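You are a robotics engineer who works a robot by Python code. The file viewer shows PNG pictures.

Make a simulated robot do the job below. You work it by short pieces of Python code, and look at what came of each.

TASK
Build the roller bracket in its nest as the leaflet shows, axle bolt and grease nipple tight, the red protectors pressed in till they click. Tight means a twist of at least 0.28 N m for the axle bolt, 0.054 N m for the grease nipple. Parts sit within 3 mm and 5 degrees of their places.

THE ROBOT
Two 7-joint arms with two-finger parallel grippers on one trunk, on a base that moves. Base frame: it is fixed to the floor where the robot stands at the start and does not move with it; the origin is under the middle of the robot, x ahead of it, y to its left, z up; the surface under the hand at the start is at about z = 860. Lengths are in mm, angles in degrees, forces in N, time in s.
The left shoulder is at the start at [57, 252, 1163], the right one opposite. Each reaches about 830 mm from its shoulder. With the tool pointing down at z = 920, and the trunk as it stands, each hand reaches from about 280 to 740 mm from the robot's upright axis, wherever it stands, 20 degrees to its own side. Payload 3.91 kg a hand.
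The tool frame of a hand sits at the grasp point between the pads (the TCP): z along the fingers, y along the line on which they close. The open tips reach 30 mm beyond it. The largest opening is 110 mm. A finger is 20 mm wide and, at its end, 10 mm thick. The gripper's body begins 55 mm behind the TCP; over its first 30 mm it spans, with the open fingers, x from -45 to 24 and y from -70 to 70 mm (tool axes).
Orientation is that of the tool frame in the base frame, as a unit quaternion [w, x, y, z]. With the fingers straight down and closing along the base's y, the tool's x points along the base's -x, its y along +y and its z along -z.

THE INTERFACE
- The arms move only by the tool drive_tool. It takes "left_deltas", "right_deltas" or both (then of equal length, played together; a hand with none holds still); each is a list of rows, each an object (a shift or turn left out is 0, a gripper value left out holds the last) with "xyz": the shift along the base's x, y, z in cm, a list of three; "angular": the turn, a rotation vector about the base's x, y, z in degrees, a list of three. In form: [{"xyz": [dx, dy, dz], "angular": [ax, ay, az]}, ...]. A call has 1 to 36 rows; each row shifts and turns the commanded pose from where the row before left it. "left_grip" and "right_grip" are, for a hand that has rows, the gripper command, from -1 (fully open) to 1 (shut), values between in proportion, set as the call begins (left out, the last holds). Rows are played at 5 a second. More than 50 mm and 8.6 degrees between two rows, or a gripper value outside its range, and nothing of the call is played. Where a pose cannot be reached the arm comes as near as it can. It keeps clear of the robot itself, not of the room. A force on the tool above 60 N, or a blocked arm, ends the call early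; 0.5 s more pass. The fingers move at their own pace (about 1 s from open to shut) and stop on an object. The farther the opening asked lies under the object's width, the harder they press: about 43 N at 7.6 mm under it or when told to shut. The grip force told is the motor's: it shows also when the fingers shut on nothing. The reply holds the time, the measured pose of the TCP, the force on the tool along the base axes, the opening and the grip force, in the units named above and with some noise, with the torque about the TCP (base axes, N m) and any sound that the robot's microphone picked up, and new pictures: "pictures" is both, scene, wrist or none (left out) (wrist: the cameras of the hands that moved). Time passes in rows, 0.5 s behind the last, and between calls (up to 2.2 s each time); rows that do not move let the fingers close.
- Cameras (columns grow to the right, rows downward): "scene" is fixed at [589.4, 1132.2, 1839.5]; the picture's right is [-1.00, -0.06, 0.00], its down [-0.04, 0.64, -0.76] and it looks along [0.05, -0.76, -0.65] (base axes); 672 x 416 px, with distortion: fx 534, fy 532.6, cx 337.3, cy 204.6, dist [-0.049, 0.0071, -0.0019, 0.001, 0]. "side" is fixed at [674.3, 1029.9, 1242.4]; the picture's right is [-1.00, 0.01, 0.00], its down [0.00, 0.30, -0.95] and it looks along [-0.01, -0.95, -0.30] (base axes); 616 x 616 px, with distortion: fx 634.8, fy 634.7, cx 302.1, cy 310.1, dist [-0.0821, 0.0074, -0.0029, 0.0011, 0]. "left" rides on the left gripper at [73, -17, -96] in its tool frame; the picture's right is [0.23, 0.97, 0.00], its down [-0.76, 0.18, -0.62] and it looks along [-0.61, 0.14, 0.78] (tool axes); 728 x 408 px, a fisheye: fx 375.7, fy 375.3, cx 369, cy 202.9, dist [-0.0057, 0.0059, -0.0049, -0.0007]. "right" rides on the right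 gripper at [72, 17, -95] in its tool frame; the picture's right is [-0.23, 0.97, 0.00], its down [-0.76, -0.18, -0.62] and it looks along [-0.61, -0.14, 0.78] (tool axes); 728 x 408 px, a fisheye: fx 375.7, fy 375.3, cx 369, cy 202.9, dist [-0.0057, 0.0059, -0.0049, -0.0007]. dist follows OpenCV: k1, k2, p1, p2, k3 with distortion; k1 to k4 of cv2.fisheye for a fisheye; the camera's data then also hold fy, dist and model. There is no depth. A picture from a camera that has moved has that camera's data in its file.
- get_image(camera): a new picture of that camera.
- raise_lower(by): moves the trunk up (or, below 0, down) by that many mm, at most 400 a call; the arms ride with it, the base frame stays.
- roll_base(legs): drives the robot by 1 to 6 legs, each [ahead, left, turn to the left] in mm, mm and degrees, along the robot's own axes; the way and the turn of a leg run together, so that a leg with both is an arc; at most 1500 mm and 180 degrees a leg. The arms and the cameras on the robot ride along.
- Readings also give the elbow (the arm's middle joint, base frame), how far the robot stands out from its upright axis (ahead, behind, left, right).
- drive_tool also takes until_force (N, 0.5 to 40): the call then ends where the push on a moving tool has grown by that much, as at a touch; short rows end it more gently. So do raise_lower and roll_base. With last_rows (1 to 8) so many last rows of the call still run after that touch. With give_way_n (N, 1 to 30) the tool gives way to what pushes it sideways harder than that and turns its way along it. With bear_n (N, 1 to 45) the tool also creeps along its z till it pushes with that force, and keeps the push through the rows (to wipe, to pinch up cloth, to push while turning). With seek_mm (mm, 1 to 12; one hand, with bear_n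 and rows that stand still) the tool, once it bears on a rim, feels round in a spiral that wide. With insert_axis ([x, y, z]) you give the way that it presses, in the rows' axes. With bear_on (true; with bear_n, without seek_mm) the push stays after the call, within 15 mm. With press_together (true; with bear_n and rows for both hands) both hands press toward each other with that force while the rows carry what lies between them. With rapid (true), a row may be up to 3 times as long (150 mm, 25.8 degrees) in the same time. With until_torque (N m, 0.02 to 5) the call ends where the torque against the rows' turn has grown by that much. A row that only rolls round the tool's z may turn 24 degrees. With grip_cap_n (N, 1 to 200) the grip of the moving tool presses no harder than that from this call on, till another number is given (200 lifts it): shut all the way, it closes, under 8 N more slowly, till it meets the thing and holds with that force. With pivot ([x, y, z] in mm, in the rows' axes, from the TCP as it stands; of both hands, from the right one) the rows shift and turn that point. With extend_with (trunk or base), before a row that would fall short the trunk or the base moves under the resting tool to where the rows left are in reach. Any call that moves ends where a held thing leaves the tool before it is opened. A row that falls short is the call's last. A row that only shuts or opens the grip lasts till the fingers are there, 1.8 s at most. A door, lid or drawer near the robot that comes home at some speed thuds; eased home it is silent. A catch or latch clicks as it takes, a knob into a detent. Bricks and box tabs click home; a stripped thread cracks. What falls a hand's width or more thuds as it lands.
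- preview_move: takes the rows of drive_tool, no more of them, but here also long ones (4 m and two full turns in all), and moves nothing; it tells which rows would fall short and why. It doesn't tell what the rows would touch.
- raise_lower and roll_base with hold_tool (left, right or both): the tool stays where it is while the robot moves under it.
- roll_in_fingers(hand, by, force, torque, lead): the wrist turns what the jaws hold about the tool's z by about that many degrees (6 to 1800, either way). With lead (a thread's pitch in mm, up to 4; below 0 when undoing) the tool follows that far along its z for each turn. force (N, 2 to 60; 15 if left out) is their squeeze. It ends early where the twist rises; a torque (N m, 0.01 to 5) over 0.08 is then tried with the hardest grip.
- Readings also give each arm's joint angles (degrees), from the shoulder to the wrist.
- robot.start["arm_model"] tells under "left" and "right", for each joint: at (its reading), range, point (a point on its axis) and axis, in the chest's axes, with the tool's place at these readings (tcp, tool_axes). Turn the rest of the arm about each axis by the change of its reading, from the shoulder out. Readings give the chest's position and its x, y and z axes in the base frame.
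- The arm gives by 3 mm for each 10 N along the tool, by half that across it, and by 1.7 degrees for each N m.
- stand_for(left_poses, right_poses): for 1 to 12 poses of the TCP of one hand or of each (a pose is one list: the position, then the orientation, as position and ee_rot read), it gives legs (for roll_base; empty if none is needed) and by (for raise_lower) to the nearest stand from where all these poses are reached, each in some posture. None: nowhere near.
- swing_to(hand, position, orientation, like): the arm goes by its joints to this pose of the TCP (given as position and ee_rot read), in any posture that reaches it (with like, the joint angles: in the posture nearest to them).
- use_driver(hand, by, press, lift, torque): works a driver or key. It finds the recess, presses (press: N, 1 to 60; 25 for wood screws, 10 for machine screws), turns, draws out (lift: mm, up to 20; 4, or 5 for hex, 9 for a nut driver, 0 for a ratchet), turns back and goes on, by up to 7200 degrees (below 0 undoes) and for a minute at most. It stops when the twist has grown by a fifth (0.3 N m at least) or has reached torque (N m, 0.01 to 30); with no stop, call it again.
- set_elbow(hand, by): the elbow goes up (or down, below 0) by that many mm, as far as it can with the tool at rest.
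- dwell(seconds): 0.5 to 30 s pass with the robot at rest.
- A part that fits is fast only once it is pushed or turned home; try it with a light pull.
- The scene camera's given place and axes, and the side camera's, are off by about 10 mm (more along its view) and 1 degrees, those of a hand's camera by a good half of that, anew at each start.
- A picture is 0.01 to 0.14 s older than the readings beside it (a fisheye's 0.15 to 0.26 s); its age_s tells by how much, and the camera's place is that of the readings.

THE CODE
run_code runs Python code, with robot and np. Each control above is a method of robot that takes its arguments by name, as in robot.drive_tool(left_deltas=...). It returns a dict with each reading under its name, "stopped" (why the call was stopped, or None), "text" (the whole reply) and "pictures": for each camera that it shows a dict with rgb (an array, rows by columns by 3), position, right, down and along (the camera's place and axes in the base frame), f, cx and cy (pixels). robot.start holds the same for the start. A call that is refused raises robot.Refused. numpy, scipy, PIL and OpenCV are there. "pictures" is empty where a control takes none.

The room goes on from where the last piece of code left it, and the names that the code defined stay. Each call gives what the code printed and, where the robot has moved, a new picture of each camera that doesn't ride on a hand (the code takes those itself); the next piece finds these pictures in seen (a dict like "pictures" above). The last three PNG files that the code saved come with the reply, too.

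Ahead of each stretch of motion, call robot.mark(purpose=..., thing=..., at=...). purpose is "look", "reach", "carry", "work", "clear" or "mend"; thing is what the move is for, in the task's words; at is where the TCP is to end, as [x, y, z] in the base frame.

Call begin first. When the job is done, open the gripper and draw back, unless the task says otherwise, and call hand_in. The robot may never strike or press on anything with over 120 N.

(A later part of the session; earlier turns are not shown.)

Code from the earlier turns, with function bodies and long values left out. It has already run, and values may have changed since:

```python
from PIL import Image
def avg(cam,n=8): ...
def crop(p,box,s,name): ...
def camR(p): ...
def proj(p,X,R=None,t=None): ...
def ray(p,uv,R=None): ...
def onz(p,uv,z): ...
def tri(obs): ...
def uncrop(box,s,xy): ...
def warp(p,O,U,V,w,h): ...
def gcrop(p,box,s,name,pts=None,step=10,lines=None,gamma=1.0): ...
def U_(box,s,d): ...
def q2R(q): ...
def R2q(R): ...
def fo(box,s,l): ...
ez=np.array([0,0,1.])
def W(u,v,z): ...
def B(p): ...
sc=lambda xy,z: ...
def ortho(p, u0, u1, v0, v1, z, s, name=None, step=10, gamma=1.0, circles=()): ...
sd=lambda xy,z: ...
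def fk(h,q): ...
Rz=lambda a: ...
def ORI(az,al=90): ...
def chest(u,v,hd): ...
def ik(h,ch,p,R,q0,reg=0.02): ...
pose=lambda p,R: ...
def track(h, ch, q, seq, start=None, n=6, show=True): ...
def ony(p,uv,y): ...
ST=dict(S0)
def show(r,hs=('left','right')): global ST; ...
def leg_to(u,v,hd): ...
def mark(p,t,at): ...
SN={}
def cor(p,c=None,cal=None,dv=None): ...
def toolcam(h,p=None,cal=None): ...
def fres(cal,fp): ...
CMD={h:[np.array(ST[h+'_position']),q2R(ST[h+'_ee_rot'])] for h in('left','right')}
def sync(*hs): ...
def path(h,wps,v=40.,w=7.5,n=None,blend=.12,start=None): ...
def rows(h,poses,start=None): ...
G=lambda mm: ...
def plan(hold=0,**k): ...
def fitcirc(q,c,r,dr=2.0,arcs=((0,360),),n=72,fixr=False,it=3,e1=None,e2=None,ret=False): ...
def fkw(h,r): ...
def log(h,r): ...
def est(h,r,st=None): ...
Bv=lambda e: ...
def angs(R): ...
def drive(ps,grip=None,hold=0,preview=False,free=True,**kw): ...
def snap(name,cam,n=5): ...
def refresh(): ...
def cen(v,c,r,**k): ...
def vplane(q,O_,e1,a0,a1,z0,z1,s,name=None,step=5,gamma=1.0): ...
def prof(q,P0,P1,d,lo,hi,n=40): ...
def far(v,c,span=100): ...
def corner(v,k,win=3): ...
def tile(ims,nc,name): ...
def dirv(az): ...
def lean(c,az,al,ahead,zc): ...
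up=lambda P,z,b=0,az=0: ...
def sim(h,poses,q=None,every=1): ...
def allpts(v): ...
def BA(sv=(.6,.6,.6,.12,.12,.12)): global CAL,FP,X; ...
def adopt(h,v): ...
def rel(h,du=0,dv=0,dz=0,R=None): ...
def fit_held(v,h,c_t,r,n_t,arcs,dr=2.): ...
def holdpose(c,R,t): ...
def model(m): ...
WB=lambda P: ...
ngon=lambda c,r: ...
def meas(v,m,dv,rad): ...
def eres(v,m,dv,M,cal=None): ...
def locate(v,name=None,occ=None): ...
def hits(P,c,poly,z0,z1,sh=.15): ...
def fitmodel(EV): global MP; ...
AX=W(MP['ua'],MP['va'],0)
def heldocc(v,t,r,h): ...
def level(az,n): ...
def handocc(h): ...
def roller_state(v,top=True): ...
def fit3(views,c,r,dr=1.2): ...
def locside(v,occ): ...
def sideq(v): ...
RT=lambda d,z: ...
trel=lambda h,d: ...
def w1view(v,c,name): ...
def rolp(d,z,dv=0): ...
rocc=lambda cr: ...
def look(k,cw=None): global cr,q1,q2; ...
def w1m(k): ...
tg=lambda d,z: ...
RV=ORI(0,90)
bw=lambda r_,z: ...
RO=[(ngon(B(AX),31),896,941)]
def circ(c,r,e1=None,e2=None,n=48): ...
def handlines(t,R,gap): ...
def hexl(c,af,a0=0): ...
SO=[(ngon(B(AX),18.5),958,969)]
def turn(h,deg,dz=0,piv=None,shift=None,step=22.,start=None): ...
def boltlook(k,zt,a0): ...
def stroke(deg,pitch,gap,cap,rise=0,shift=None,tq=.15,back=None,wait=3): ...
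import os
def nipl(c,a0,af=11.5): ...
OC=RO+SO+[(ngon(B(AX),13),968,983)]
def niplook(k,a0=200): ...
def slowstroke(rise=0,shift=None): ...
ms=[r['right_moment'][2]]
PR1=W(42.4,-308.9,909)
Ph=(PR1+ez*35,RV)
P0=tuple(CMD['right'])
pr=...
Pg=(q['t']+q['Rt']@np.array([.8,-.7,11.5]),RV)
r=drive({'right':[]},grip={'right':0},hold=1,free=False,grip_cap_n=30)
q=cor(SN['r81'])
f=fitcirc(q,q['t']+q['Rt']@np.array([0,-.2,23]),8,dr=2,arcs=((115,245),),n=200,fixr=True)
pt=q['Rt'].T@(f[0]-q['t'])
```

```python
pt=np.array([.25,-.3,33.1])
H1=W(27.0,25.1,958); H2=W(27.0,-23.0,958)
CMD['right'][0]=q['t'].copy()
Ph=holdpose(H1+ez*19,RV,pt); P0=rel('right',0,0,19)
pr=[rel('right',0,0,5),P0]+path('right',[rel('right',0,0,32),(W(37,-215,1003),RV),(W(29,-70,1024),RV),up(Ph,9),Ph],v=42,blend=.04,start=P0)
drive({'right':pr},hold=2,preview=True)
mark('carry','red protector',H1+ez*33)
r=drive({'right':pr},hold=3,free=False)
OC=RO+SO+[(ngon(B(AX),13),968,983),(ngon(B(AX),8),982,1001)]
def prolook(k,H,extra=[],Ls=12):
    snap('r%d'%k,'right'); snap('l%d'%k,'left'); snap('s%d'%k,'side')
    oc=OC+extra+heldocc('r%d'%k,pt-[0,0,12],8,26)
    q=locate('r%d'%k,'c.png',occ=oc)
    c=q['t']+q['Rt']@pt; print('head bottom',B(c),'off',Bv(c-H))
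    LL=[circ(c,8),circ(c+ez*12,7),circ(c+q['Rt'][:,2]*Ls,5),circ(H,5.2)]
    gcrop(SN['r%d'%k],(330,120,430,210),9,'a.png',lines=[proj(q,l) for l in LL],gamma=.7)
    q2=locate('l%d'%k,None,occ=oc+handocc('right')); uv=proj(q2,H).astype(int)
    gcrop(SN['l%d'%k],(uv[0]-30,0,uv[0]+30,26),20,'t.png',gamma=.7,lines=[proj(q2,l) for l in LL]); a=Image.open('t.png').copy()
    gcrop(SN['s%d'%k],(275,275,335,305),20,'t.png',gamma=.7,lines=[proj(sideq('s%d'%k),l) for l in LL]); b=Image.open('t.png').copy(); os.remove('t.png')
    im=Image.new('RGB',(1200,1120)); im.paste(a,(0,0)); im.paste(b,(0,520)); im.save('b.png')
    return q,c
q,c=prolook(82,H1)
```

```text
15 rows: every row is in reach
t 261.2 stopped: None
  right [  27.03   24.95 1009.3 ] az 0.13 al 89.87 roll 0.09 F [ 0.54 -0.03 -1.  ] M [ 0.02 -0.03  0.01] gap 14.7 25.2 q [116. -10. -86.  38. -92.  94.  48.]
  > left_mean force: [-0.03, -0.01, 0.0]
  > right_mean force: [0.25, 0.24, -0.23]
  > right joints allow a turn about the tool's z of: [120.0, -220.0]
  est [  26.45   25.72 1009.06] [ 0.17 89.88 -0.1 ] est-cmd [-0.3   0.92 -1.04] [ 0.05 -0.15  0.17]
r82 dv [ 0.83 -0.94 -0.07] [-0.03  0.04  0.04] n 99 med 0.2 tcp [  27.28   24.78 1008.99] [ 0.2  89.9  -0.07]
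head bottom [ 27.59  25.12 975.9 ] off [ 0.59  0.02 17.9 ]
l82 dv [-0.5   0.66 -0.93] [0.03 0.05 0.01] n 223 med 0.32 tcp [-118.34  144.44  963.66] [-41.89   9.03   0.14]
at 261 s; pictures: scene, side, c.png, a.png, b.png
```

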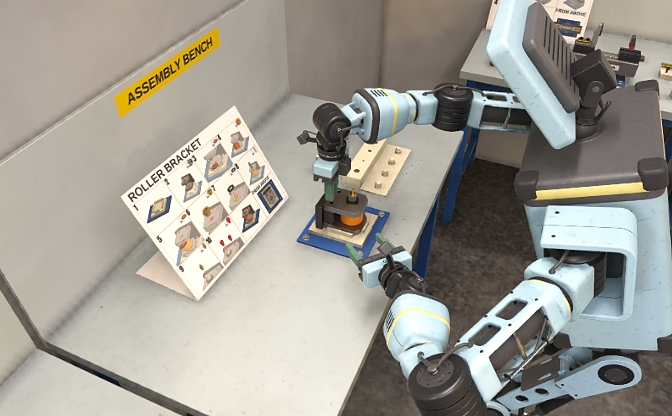

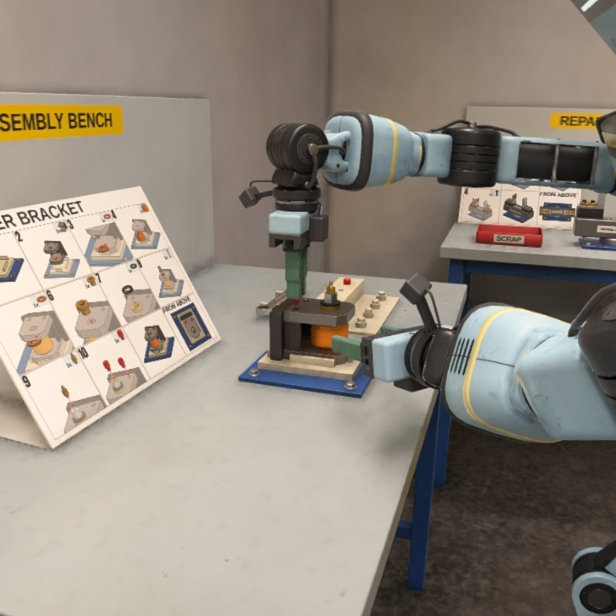

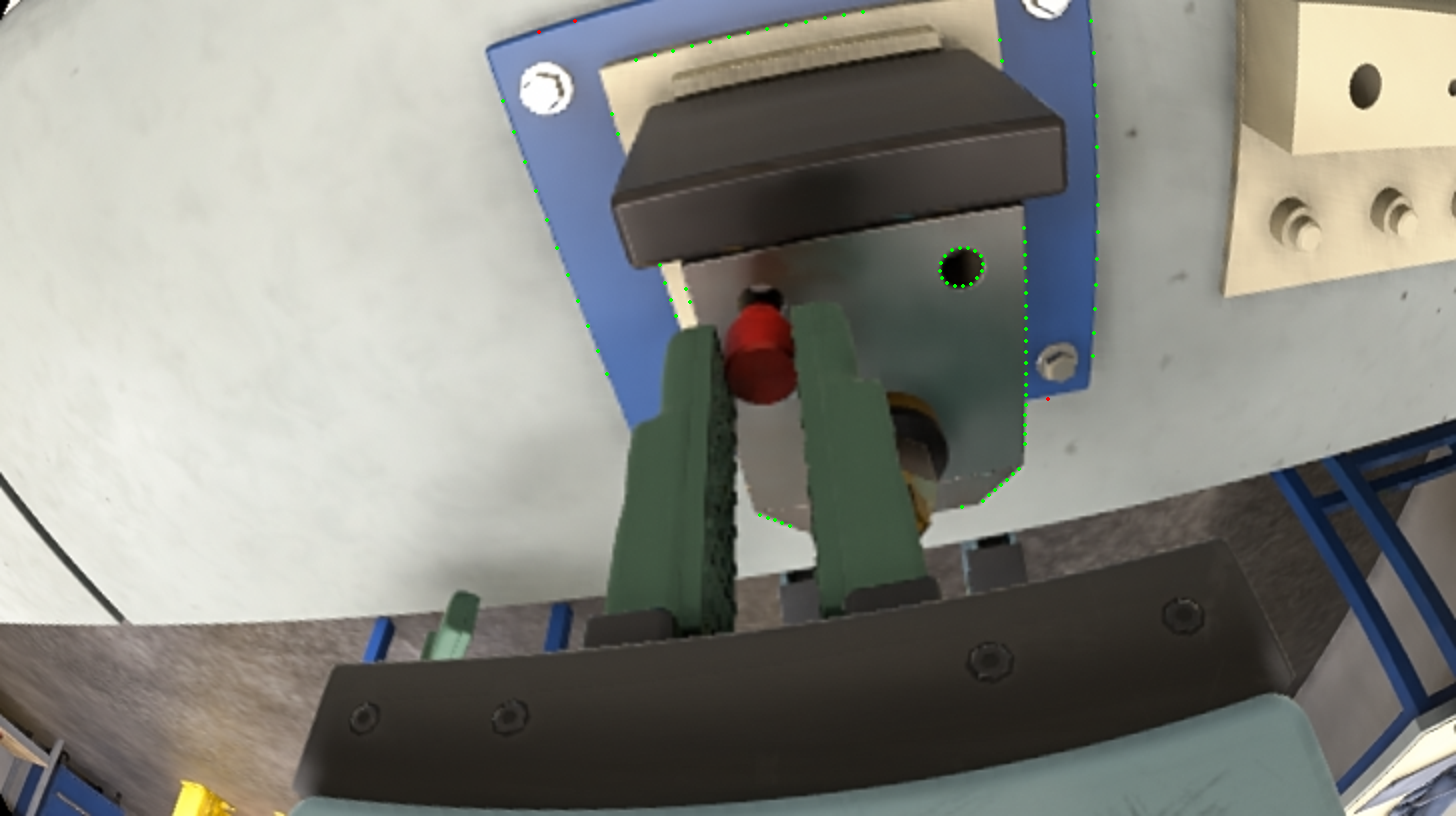

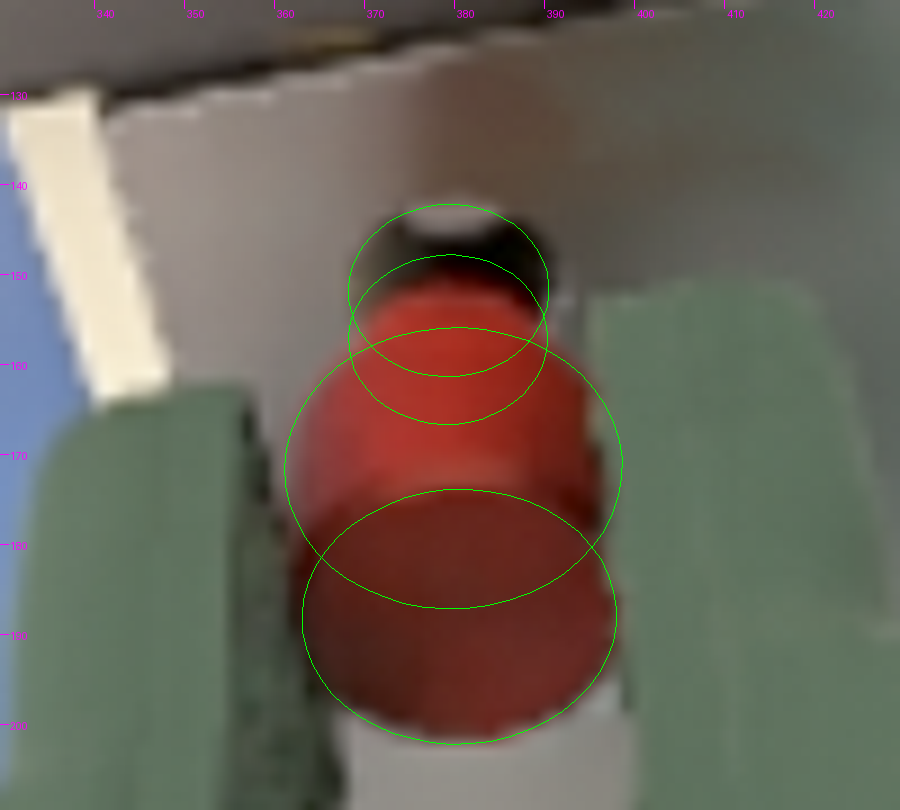

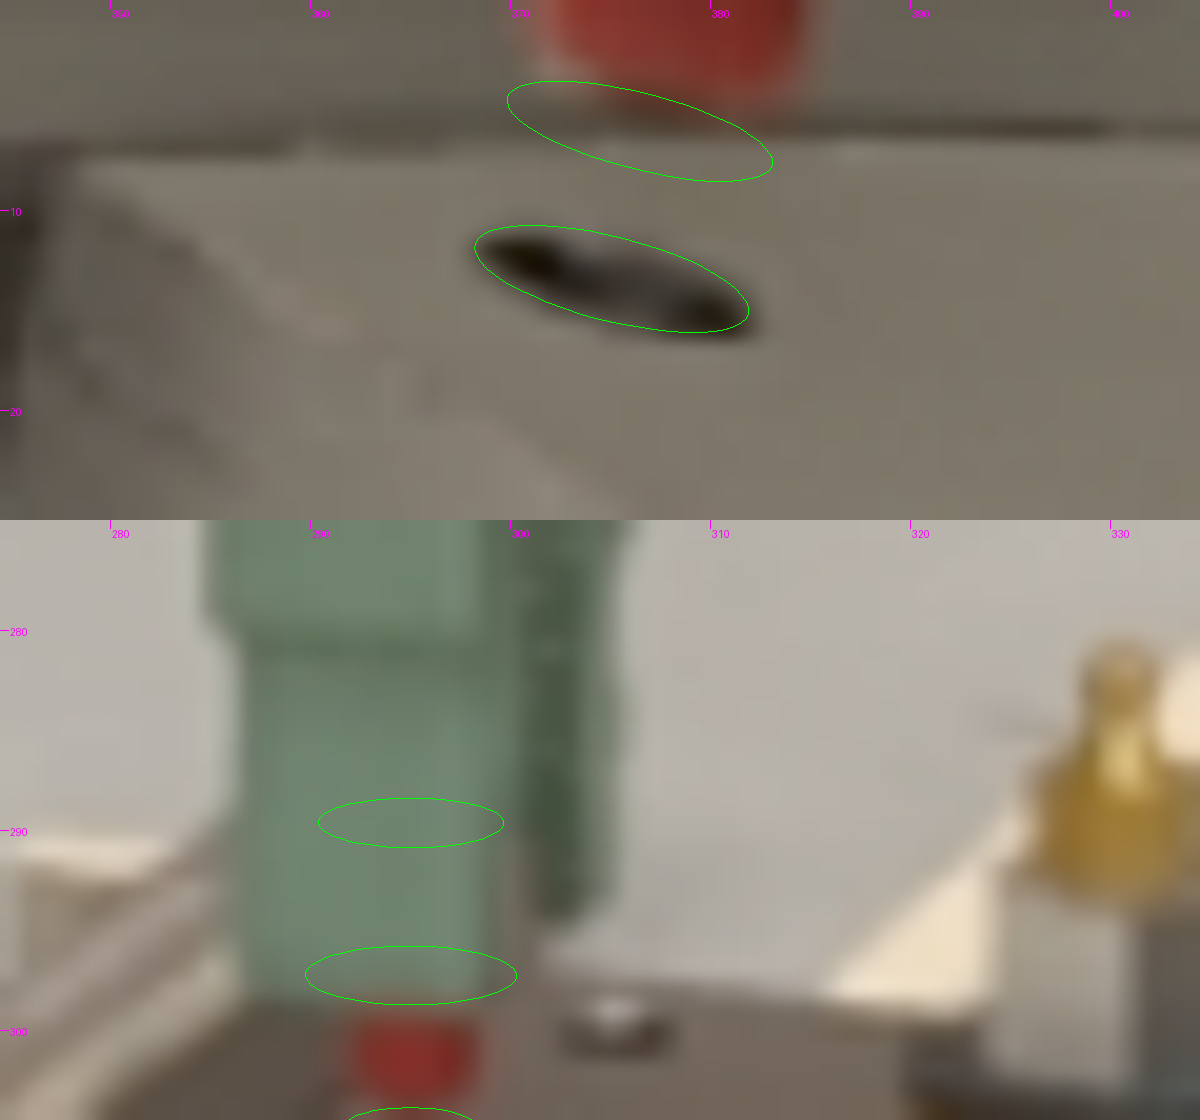

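```python
CMD['right'][0]=q['t'].copy()
mark('work','red protector',H1+ez*33)
r=drive({'right':path('right',[rel('right',-.4,0,-4),rel('right',-.4,0,-19.5)],v=3,blend=.02)},hold=2,free=False,until_force=6)
print(r['text'][-400:])
q,c=prolook(83,H1,Ls=10)
```

```text
t 263.6 stopped: None
  right [ 26.61  25.55 991.2 ] az 0.24 al 90.09 roll 0.13 F [-1.94 -1.73  3.9 ] M [-0.06  0.03  0.04] gap 14.7 25.5 q [114. -10. -87.  38. -92.  92.  48.]
  > left_mean force: [0.57, -0.41, -0.36]
  > right_mean force: [-3.13, -1.59, 3.06]
  > right joints allow a turn about the tool's z of: [120.0, -220.0]
  > heard: snap
  est [ 26.55  24.94 989.82] [ 0.12 90.1   0.1 ] est-cmd [-0.33  0.16  0.32] [-0.06  0.13  0.12]
, 38.4, -92.1, 92.4, 48.3]
right_elbow: [390.9, -16.6, 1168.1]
right joints allow a turn about the tool's z of: [120.0, -220.0]
trunk travel left (down, up): [-425.0, 89.0]
robot x, y, heading: [84.1, 260.7, -18.6]
stands out: [706.0, 280.0, 616.0, 316.0]
chest position: [118.6, 248.8, 1173.1]
chest axes: [[0.8665, -0.2924, -0.4046], [0.3198, 0.9475, 0.0003], [0.3832, -0.1296, 0.9145]]
heard: snap
r83 dv [ 0.21 -0.4   1.26] [-0.01  0.05  0.03] n 97 med 0.17 tcp [ 26.76  24.54 991.07] [ 0.15 90.1   0.05]
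head bottom [ 26.95  24.81 957.97] off [-0.05 -0.29 -0.03]
l83 dv [-0.77  0.5  -0.71] [0.02 0.07 0.01] n 204 med 0.31 tcp [-118.79  144.4   963.79] [-41.91   9.01   0.08]
at 264 s; pictures: scene, side, c.png, a.png, b.png
```

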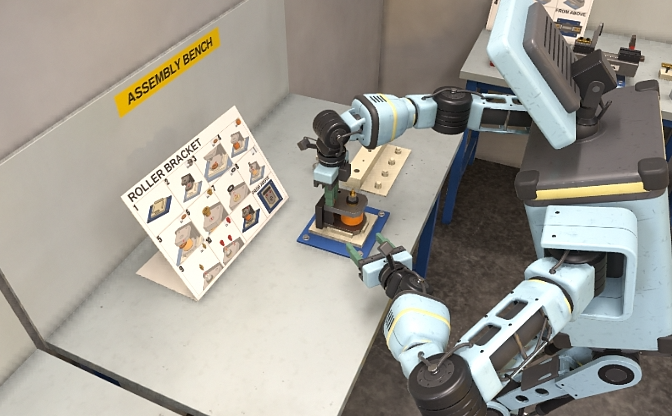

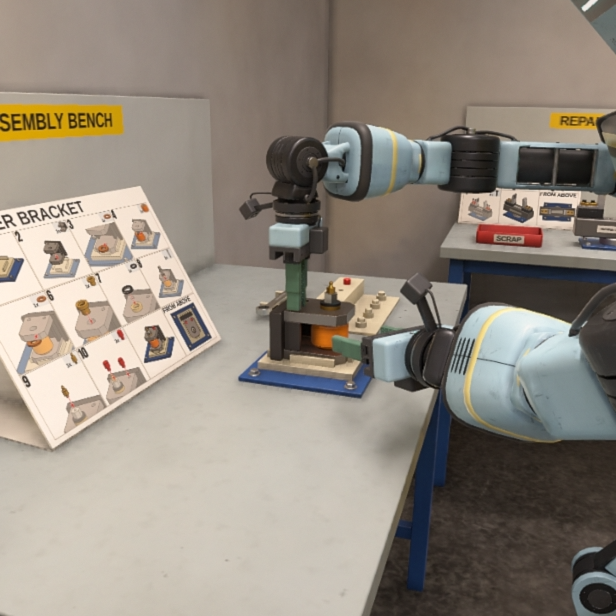

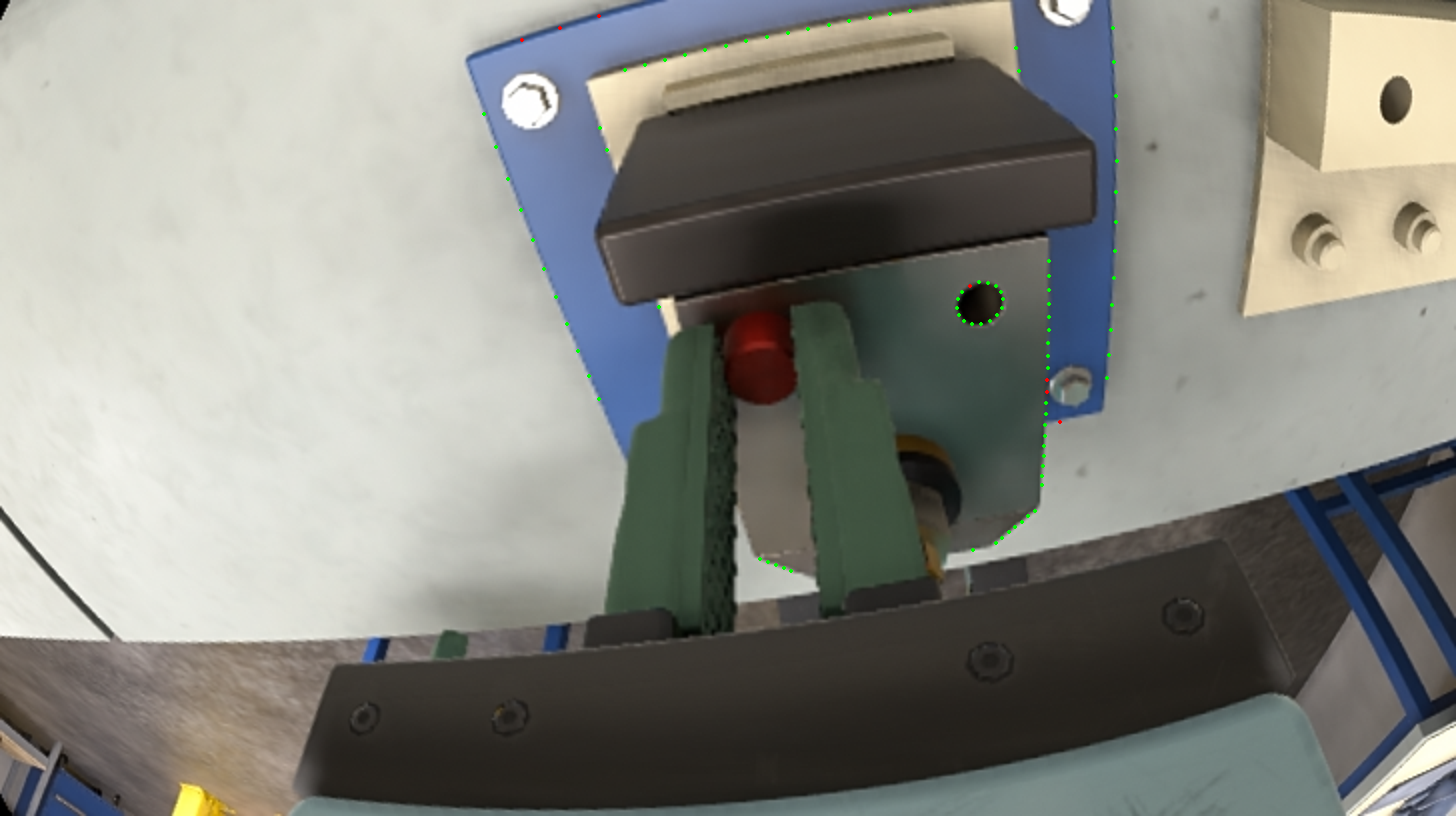

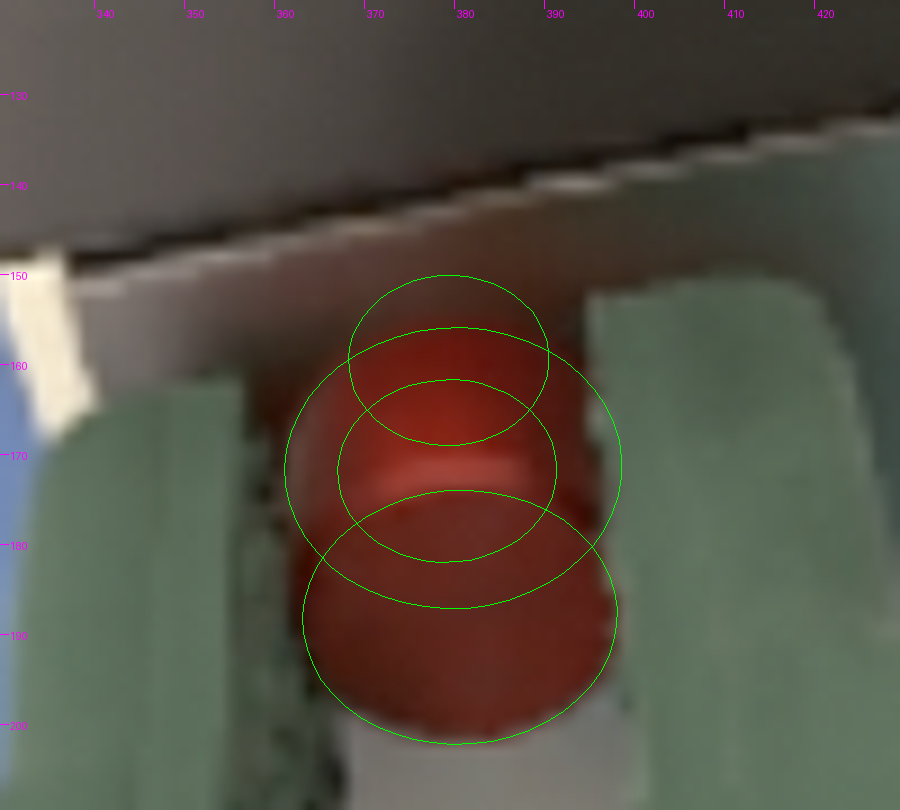

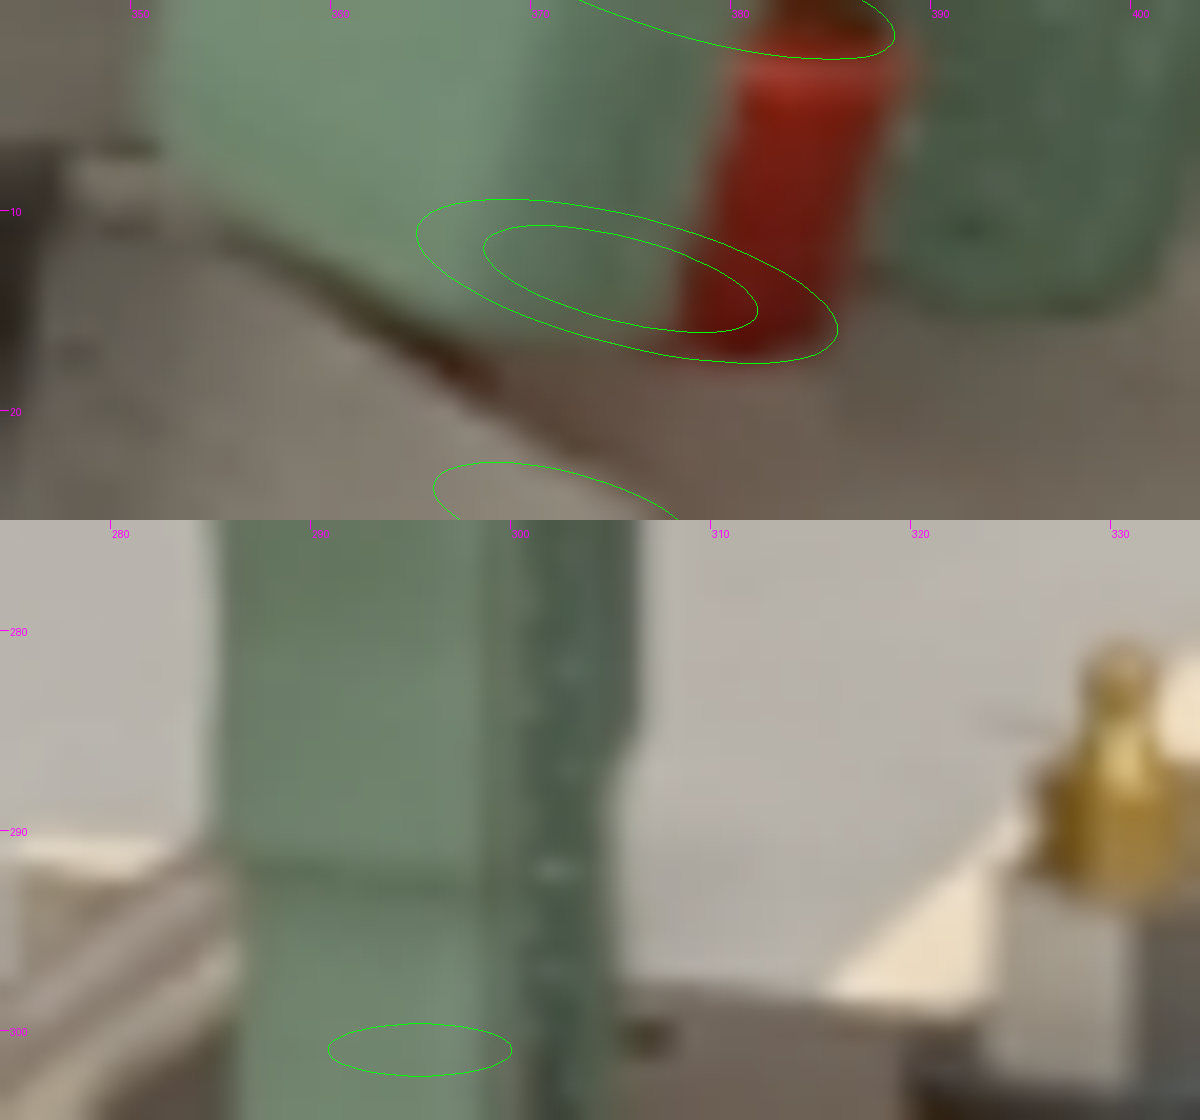

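```python
r=drive({'right':[rel('right',-.2,-.25,-1),rel('right',-.3,-.3,-2),rel('right',-.3,-.3,-2),rel('right',-.3,-.3,0),rel('right',-.3,-.3,1.7)]},hold=3,free=False)
q,c=prolook(84,H1,Ls=10)
```

```text
t 265.3 stopped: None
  right [ 26.61  25.55 991.2 ] az 0.11 al 89.87 roll 0.09 F [ 0.24 -1.61  0.6 ] M [-0.03 -0.01 -0.01] gap 14.7 24.8 q [114.  -9. -87.  39. -92.  92.  49.]
  > left_mean force: [0.21, 0.06, 0.11]
  > right_mean force: [0.23, -2.06, 0.3]
  > right joints allow a turn about the tool's z of: [120.0, -220.0]
  est [ 27.75  24.1  991.38] [ 0.11 89.85  0.09] est-cmd [ 1.17 -0.38  0.18] [-0.13 -0.11  0.11]
r84 dv [-0.94  0.52 -0.03] [0.02 0.06 0.02] n 97 med 0.23 tcp [ 26.82  24.62 991.34] [ 0.1  89.91  0.06]
head bottom [ 27.12  24.88 958.24] off [ 0.12 -0.22  0.24]
l84 dv [-2.02  0.94 -1.88] [ 0.06  0.08 -0.02] n 208 med 0.26 tcp [-118.12  144.3   963.69] [-41.92   9.05   0.11]
at 265 s; pictures: scene, side, c.png, a.png, b.png
```

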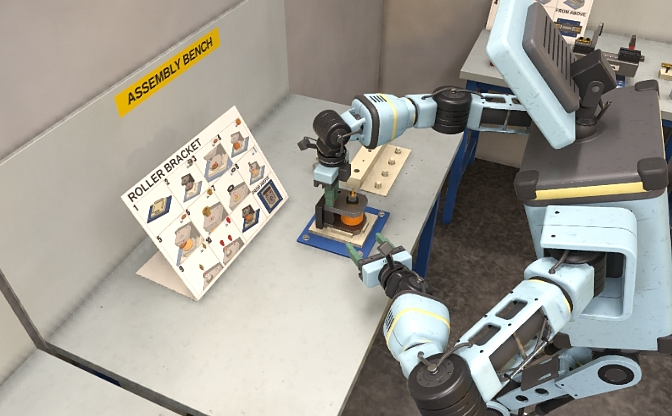

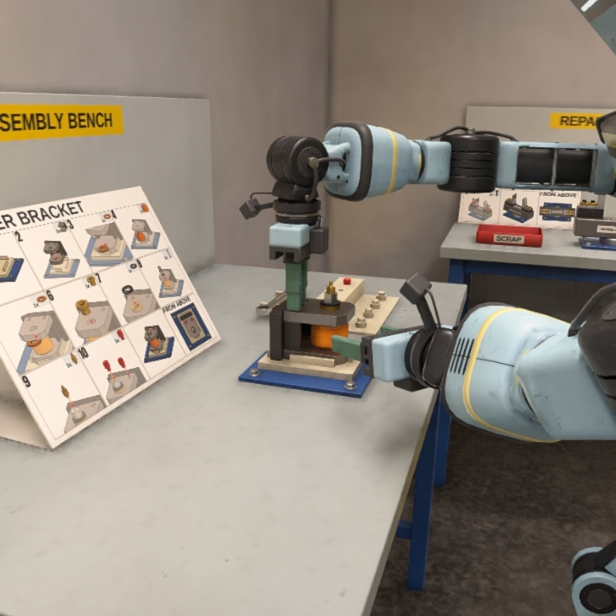

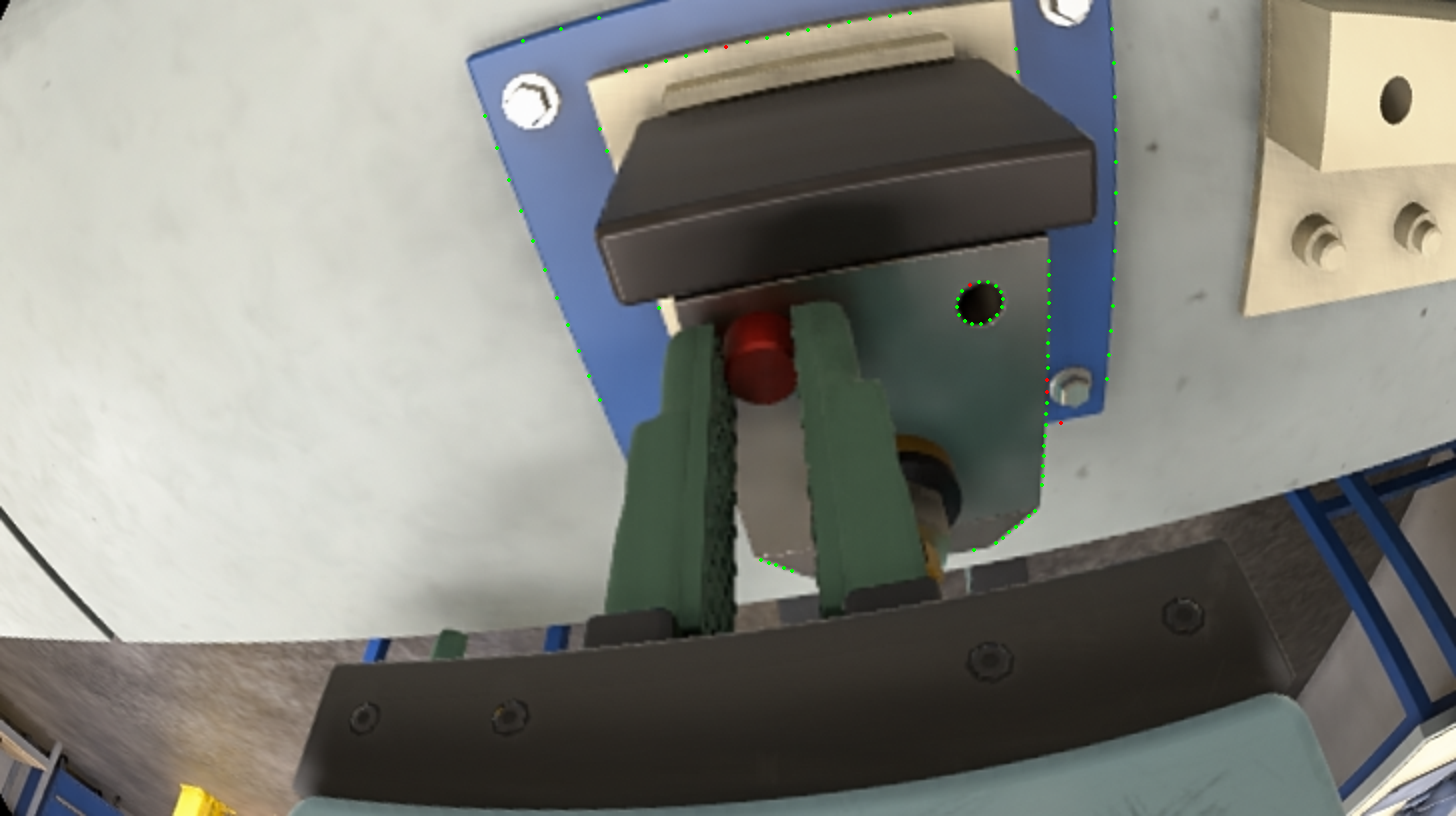

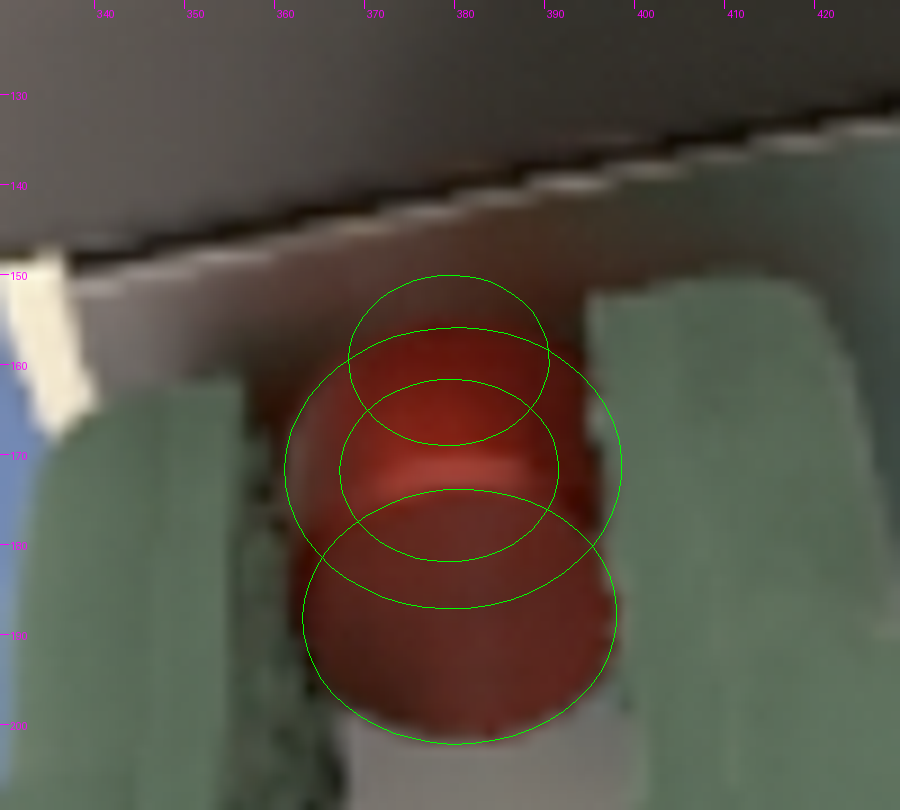

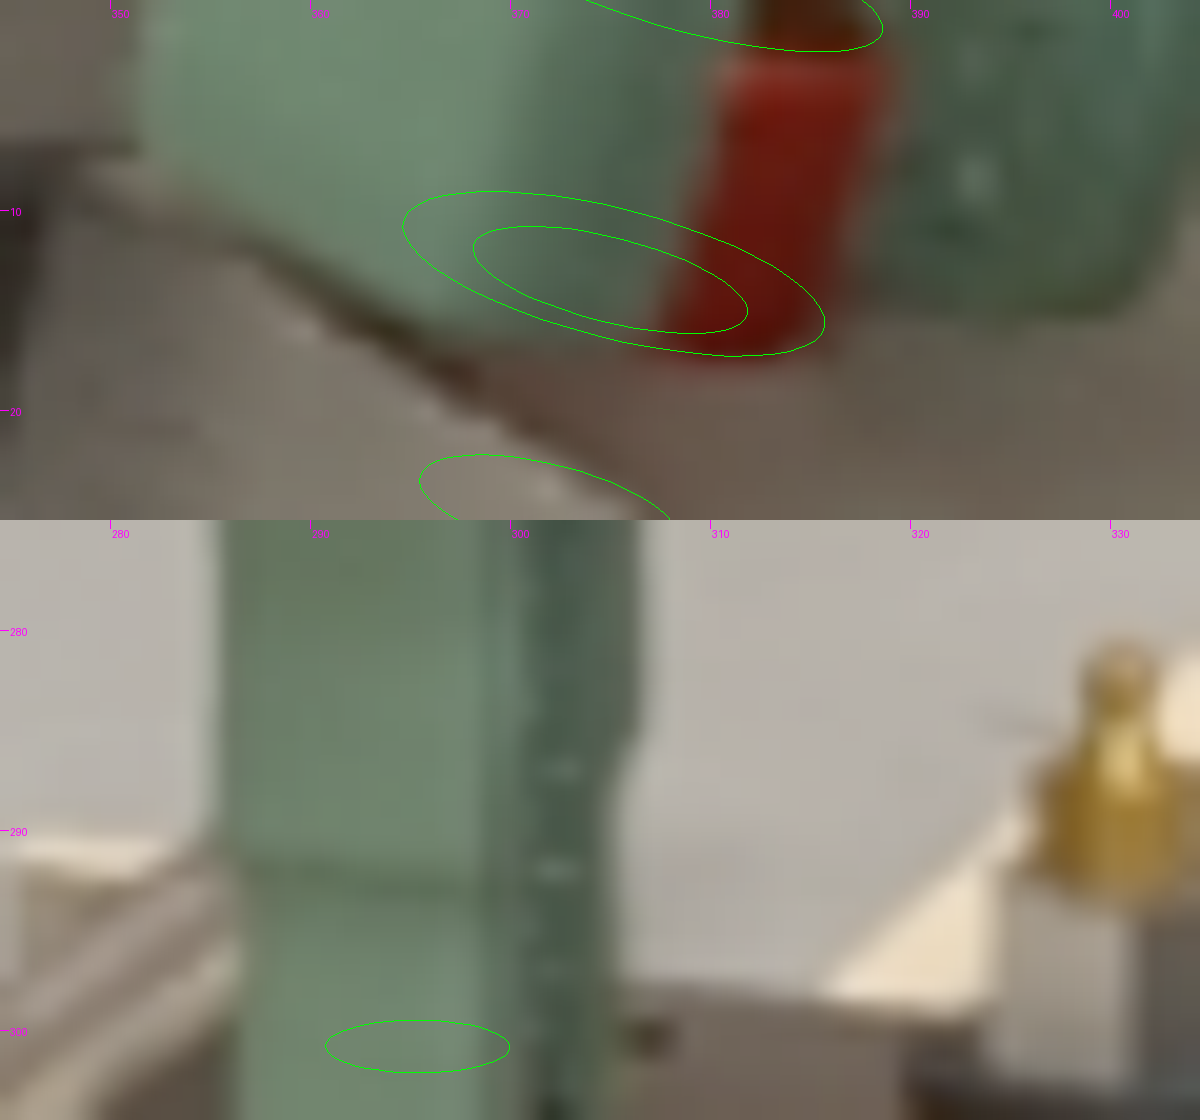

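```python
r=drive({'right':[rel('right',.1,-.2,1.1)]},hold=3,free=False)
snap('r85','right'); q=locate('r85',None,occ=OC+heldocc('r85',pt-[0,0,12],8,26)); print(Bv(q['t']+q['Rt']@pt-H1))
print(np.abs(SN['r85']['f32']-SN['r84']['f32'])[100:220,300:520].mean())
```

```text
t 266.2 stopped: None
  right [ 26.61  25.55 991.2 ] az 0.24 al 90.00 roll 0.00 F [-0.93 -1.91 -5.6 ] M [-0.03  0.01 -0.01] gap 14.7 25.2 q [114.  -9. -87.  39. -92.  92.  49.]
  > left_mean force: [-0.38, -0.05, -0.15]
  > right_mean force: [-0.19, -1.33, -3.85]
  > right joints allow a turn about the tool's z of: [120.0, -220.0]
  est [ 27.3   24.97 991.09] [ 0.22 89.94  0.03] est-cmd [ 0.62  0.69 -1.2 ] [-0.05 -0.04  0.22]
r85 dv [-0.54 -0.4   0.17] [0.   0.06 0.03] n 96 med 0.2 tcp [ 26.76  24.58 991.26] [ 0.18 90.    0.03]
[ 0.01 -0.24  0.16]
1.5664471
at 266 s; pictures: scene, side
```

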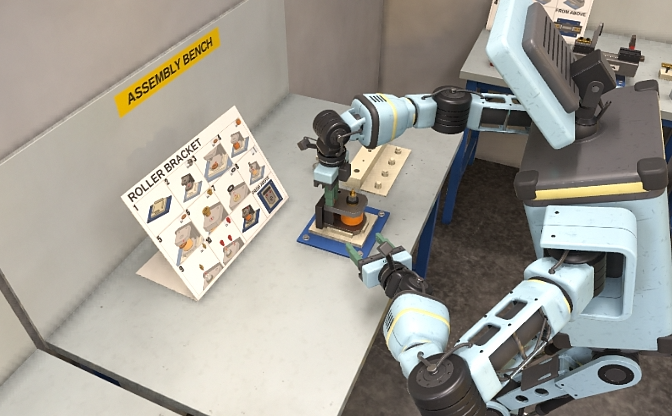

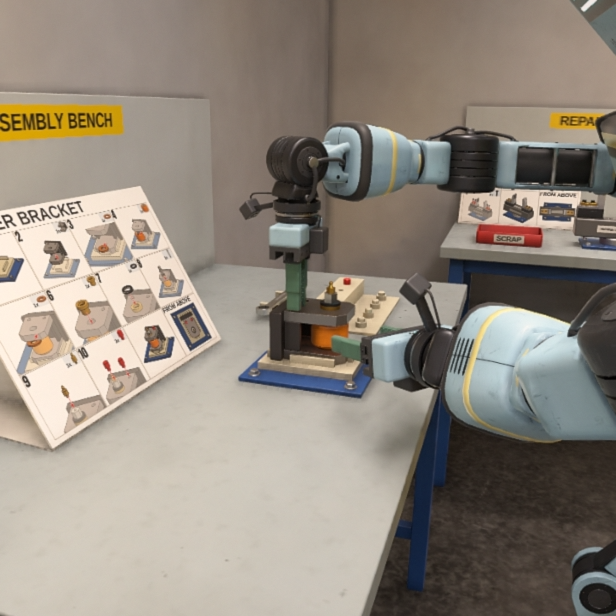

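```python
PR2=W(41.8,-358.9,909.3)
Ph=(PR2+ez*35,RV); P0=rel('right',0,0,-1)
pr=[P0,P0,up(P0,6),up(P0,17)]+path('right',[up(P0,22),(W(29,-60,1018),RV),(W(41,-330,980),RV),up(Ph,16),Ph],v=44,blend=.04,start=up(P0,17))
mark('reach','red protector',PR2+ez*23)
r=drive({'right':pr},grip={'right':28},hold=3,free=False)
snap('r86','right'); snap('l86','left')
q=cor(SN['r86'])
best=None
for zb in(898,899,900):
    f1=fitcirc(q,W(41.8,-198.7,zb),8.7,dr=3,n=120,it=4); f3=fitcirc(q,W(41.8,-358.9,zb+10),8,dr=3,arcs=((80,280),),n=160,it=4)
    print(zb,B(f1[0]),B(f3[0]),f3[1],np.linalg.norm((f1[0]-f3[0])[:2]),q['Rt'].T@(f3[0]-q['t']))
f=fitcirc(q,PR2,8,dr=3,arcs=((80,280),),n=160,it=4)
gcrop(SN['r86'],(330,120,430,210),9,'a.png',lines=[proj(q,l) for l in[circ(f[0],f[1]),circ(f[0]-ez*10,f[1])]])
gcrop(SN['l86'],(340,0,500,70),8,'b.png',gamma=.8)
```

```text
t 269.9 stopped: None
  right [  39.94 -358.12  944.6 ] az 0.24 al 90.00 roll 0.00 F [-0.51 -0.07 -0.1 ] M [-0.    0.01  0.02] gap 27.7 0.0 q [110.  41. -88.  66. -93.  88.  26.]
  > left_mean force: [0.0, 0.04, -0.01]
  > right_mean force: [0.04, 0.11, -0.32]
  > right joints allow a turn about the tool's z of: [140.0, -190.0]
  est [  41.92 -358.83  944.91] [ 0.22 89.95  0.01] est-cmd [0.12 0.07 0.61] [-0.03 -0.04  0.22]
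898 [  43.04 -197.92  898.  ] [  42.28 -358.74  908.  ] 8.009357237443908 160.82126769757886 [ 0.34 -0.06 36.91]
899 [  43.62 -199.12  899.  ] [  42.91 -358.85  909.  ] 7.949826194662362 159.73842938171828 [ 0.97  0.06 35.91]
900 [  44.21 -200.31  900.  ] [  43.54 -358.96  910.  ] 7.89353031874331 158.65660668459233 [ 1.6   0.17 34.91]
at 270 s; pictures: scene, side, a.png, b.png
```

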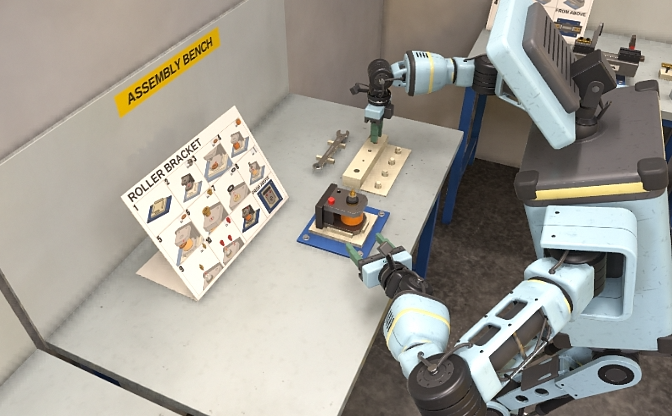

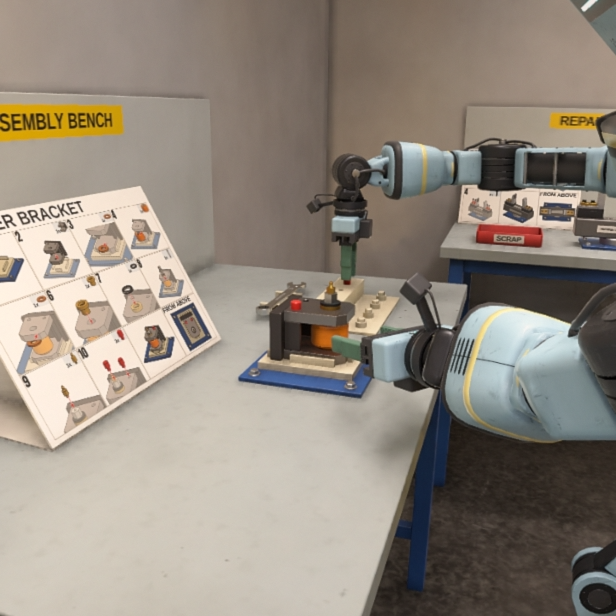

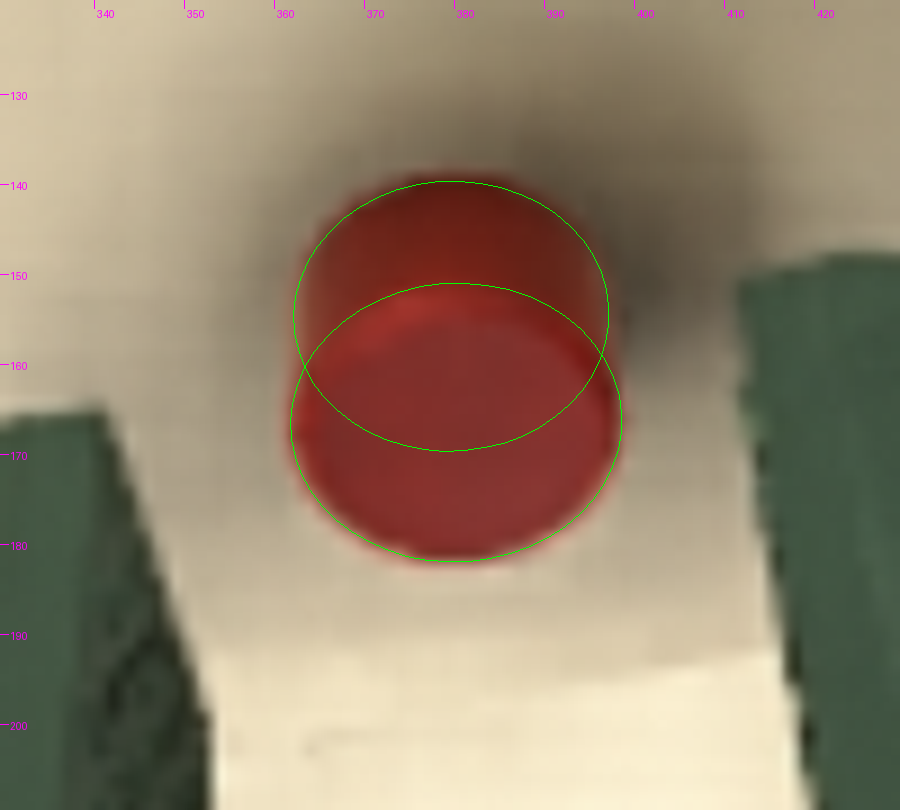

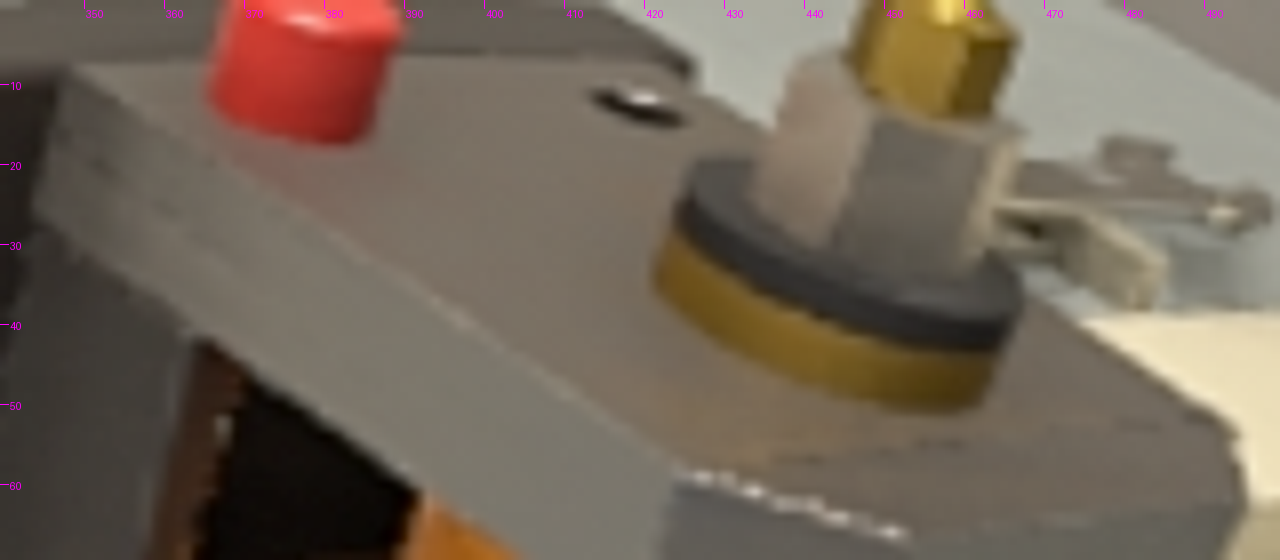

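```python
CMD['right']=[q['t'].copy(),q['Rt'].copy()]
Pg=(q['t']+q['Rt']@np.array([.7,.3,12.8]),RV)
r=drive({'right':path('right',[Pg],v=5)},grip={'right':23},free=False)
r=drive({'right':[]},grip={'right':0},hold=1,free=False,grip_cap_n=30)
assert 13.5<ST['right_finger_gap']<16.5
snap('r87','right'); q=cor(SN['r87'])
f=fitcirc(q,q['t']+q['Rt']@np.array([0,-.2,23]),8,dr=2,arcs=((115,245),),n=200,fixr=True); print(q['Rt'].T@(f[0]-q['t']))
for zb in(32,33,34):
    zz=q['t'][2]-zb
    f1=fitcirc(q,W(43,-198.7,zz),8.7,dr=3,n=120,it=4); f3=fitcirc(q,f[0]*[1,1,0]+ez*(zz+10),8,dr=2,arcs=((115,245),),n=200,fixr=True)
    print(zb,np.linalg.norm((f1[0]-f3[0])[:2]),q['Rt'].T@(f3[0]-q['t']))
CMD['right'][0]=q['t'].copy()
Ph=holdpose(H2+ez*16,RV,pt); P0=rel('right',0,0,16)
pr=[rel('right',0,0,5),P0]+path('right',[rel('right',0,0,28),(W(37,-255,1000),RV),(W(29,-100,1020),RV),up(Ph,9),Ph],v=42,blend=.04,start=P0)
mark('carry','red protector',H2+ez*33)
r=drive({'right':pr},hold=3,free=False)
P1O=[(ngon(B(H1),10),958,971)]
q,c=prolook(88,H2,P1O,10)
```

```text
t 271.2 stopped: None
  right [  42.8  -358.72  932.2 ] az 0.24 al 90.00 roll 0.00 F [-0.57  0.12 -0.2 ] M [ 0.01 -0.02  0.01] gap 22.9 0.1 q [108.  40. -88.  65. -93.  87.  25.]
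  > right joints allow a turn about the tool's z of: [140.0, -190.0]
  est [  44.23 -359.01  932.62] [ 0.15 89.96  0.04] est-cmd [1.6  0.11 0.51] [-0.05 -0.02  0.15]
t 272.0 stopped: None
  right [  42.67 -358.66  932.2 ] az 0.24 al 89.98 roll 0.11 F [-0.16  0.47  0.3 ] M [-0.01  0.01  0.03] gap 14.7 27.7 q [108.  40. -88.  65. -93.  87.  25.]
  > left_mean force: [0.09, 0.34, -0.32]
  > right_mean force: [-0.03, -0.3, 0.09]
  > right joints allow a turn about the tool's z of: [140.0, -190.0]
  est [  44.12 -359.03  932.65] [ 0.16 89.96  0.04] est-cmd [1.49 0.09 0.54] [-0.05 -0.02  0.16]
[-1.14 -0.38 23.  ]
32 157.62943520637955 [-0.36 -0.24 22.  ]
33 158.79760157885408 [-1.14 -0.38 23.  ]
34 159.96102915782137 [-1.93 -0.52 24.  ]
t 275.3 stopped: None
  right [  26.09  -23.92 1004.8 ] az 0.24 al 89.98 roll 0.11 F [-0.86  0.34  0.1 ] M [ 0.   -0.01 -0.03] gap 14.7 28.5 q [115.   1. -85.  52. -92.  94.  51.]
  > left_mean force: [0.03, 0.0, -0.24]
  > right_mean force: [0.21, 0.22, -0.18]
  > right joints allow a turn about the tool's z of: [120.0, -220.0]
  est [  27.42  -23.53 1005.34] [ 0.21 90.01  0.05] est-cmd [ 0.67 -0.23 -1.76] [-0.04  0.03  0.21]
r88 dv [-0.79  0.15  0.02] [-0.02  0.02  0.02] n 89 med 0.2 tcp [  26.63  -23.39 1005.36] [ 0.21 90.04  0.04]
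head bottom [ 26.86 -23.11 972.26] off [-0.14 -0.11 14.26]
l88 dv [-2.07  0.94 -1.6 ] [ 0.06  0.09 -0.01] n 208 med 0.28 tcp [-118.28  144.55  963.8 ] [-41.92   9.04   0.13]
at 275 s; pictures: scene, side, c.png, a.png, b.png
```

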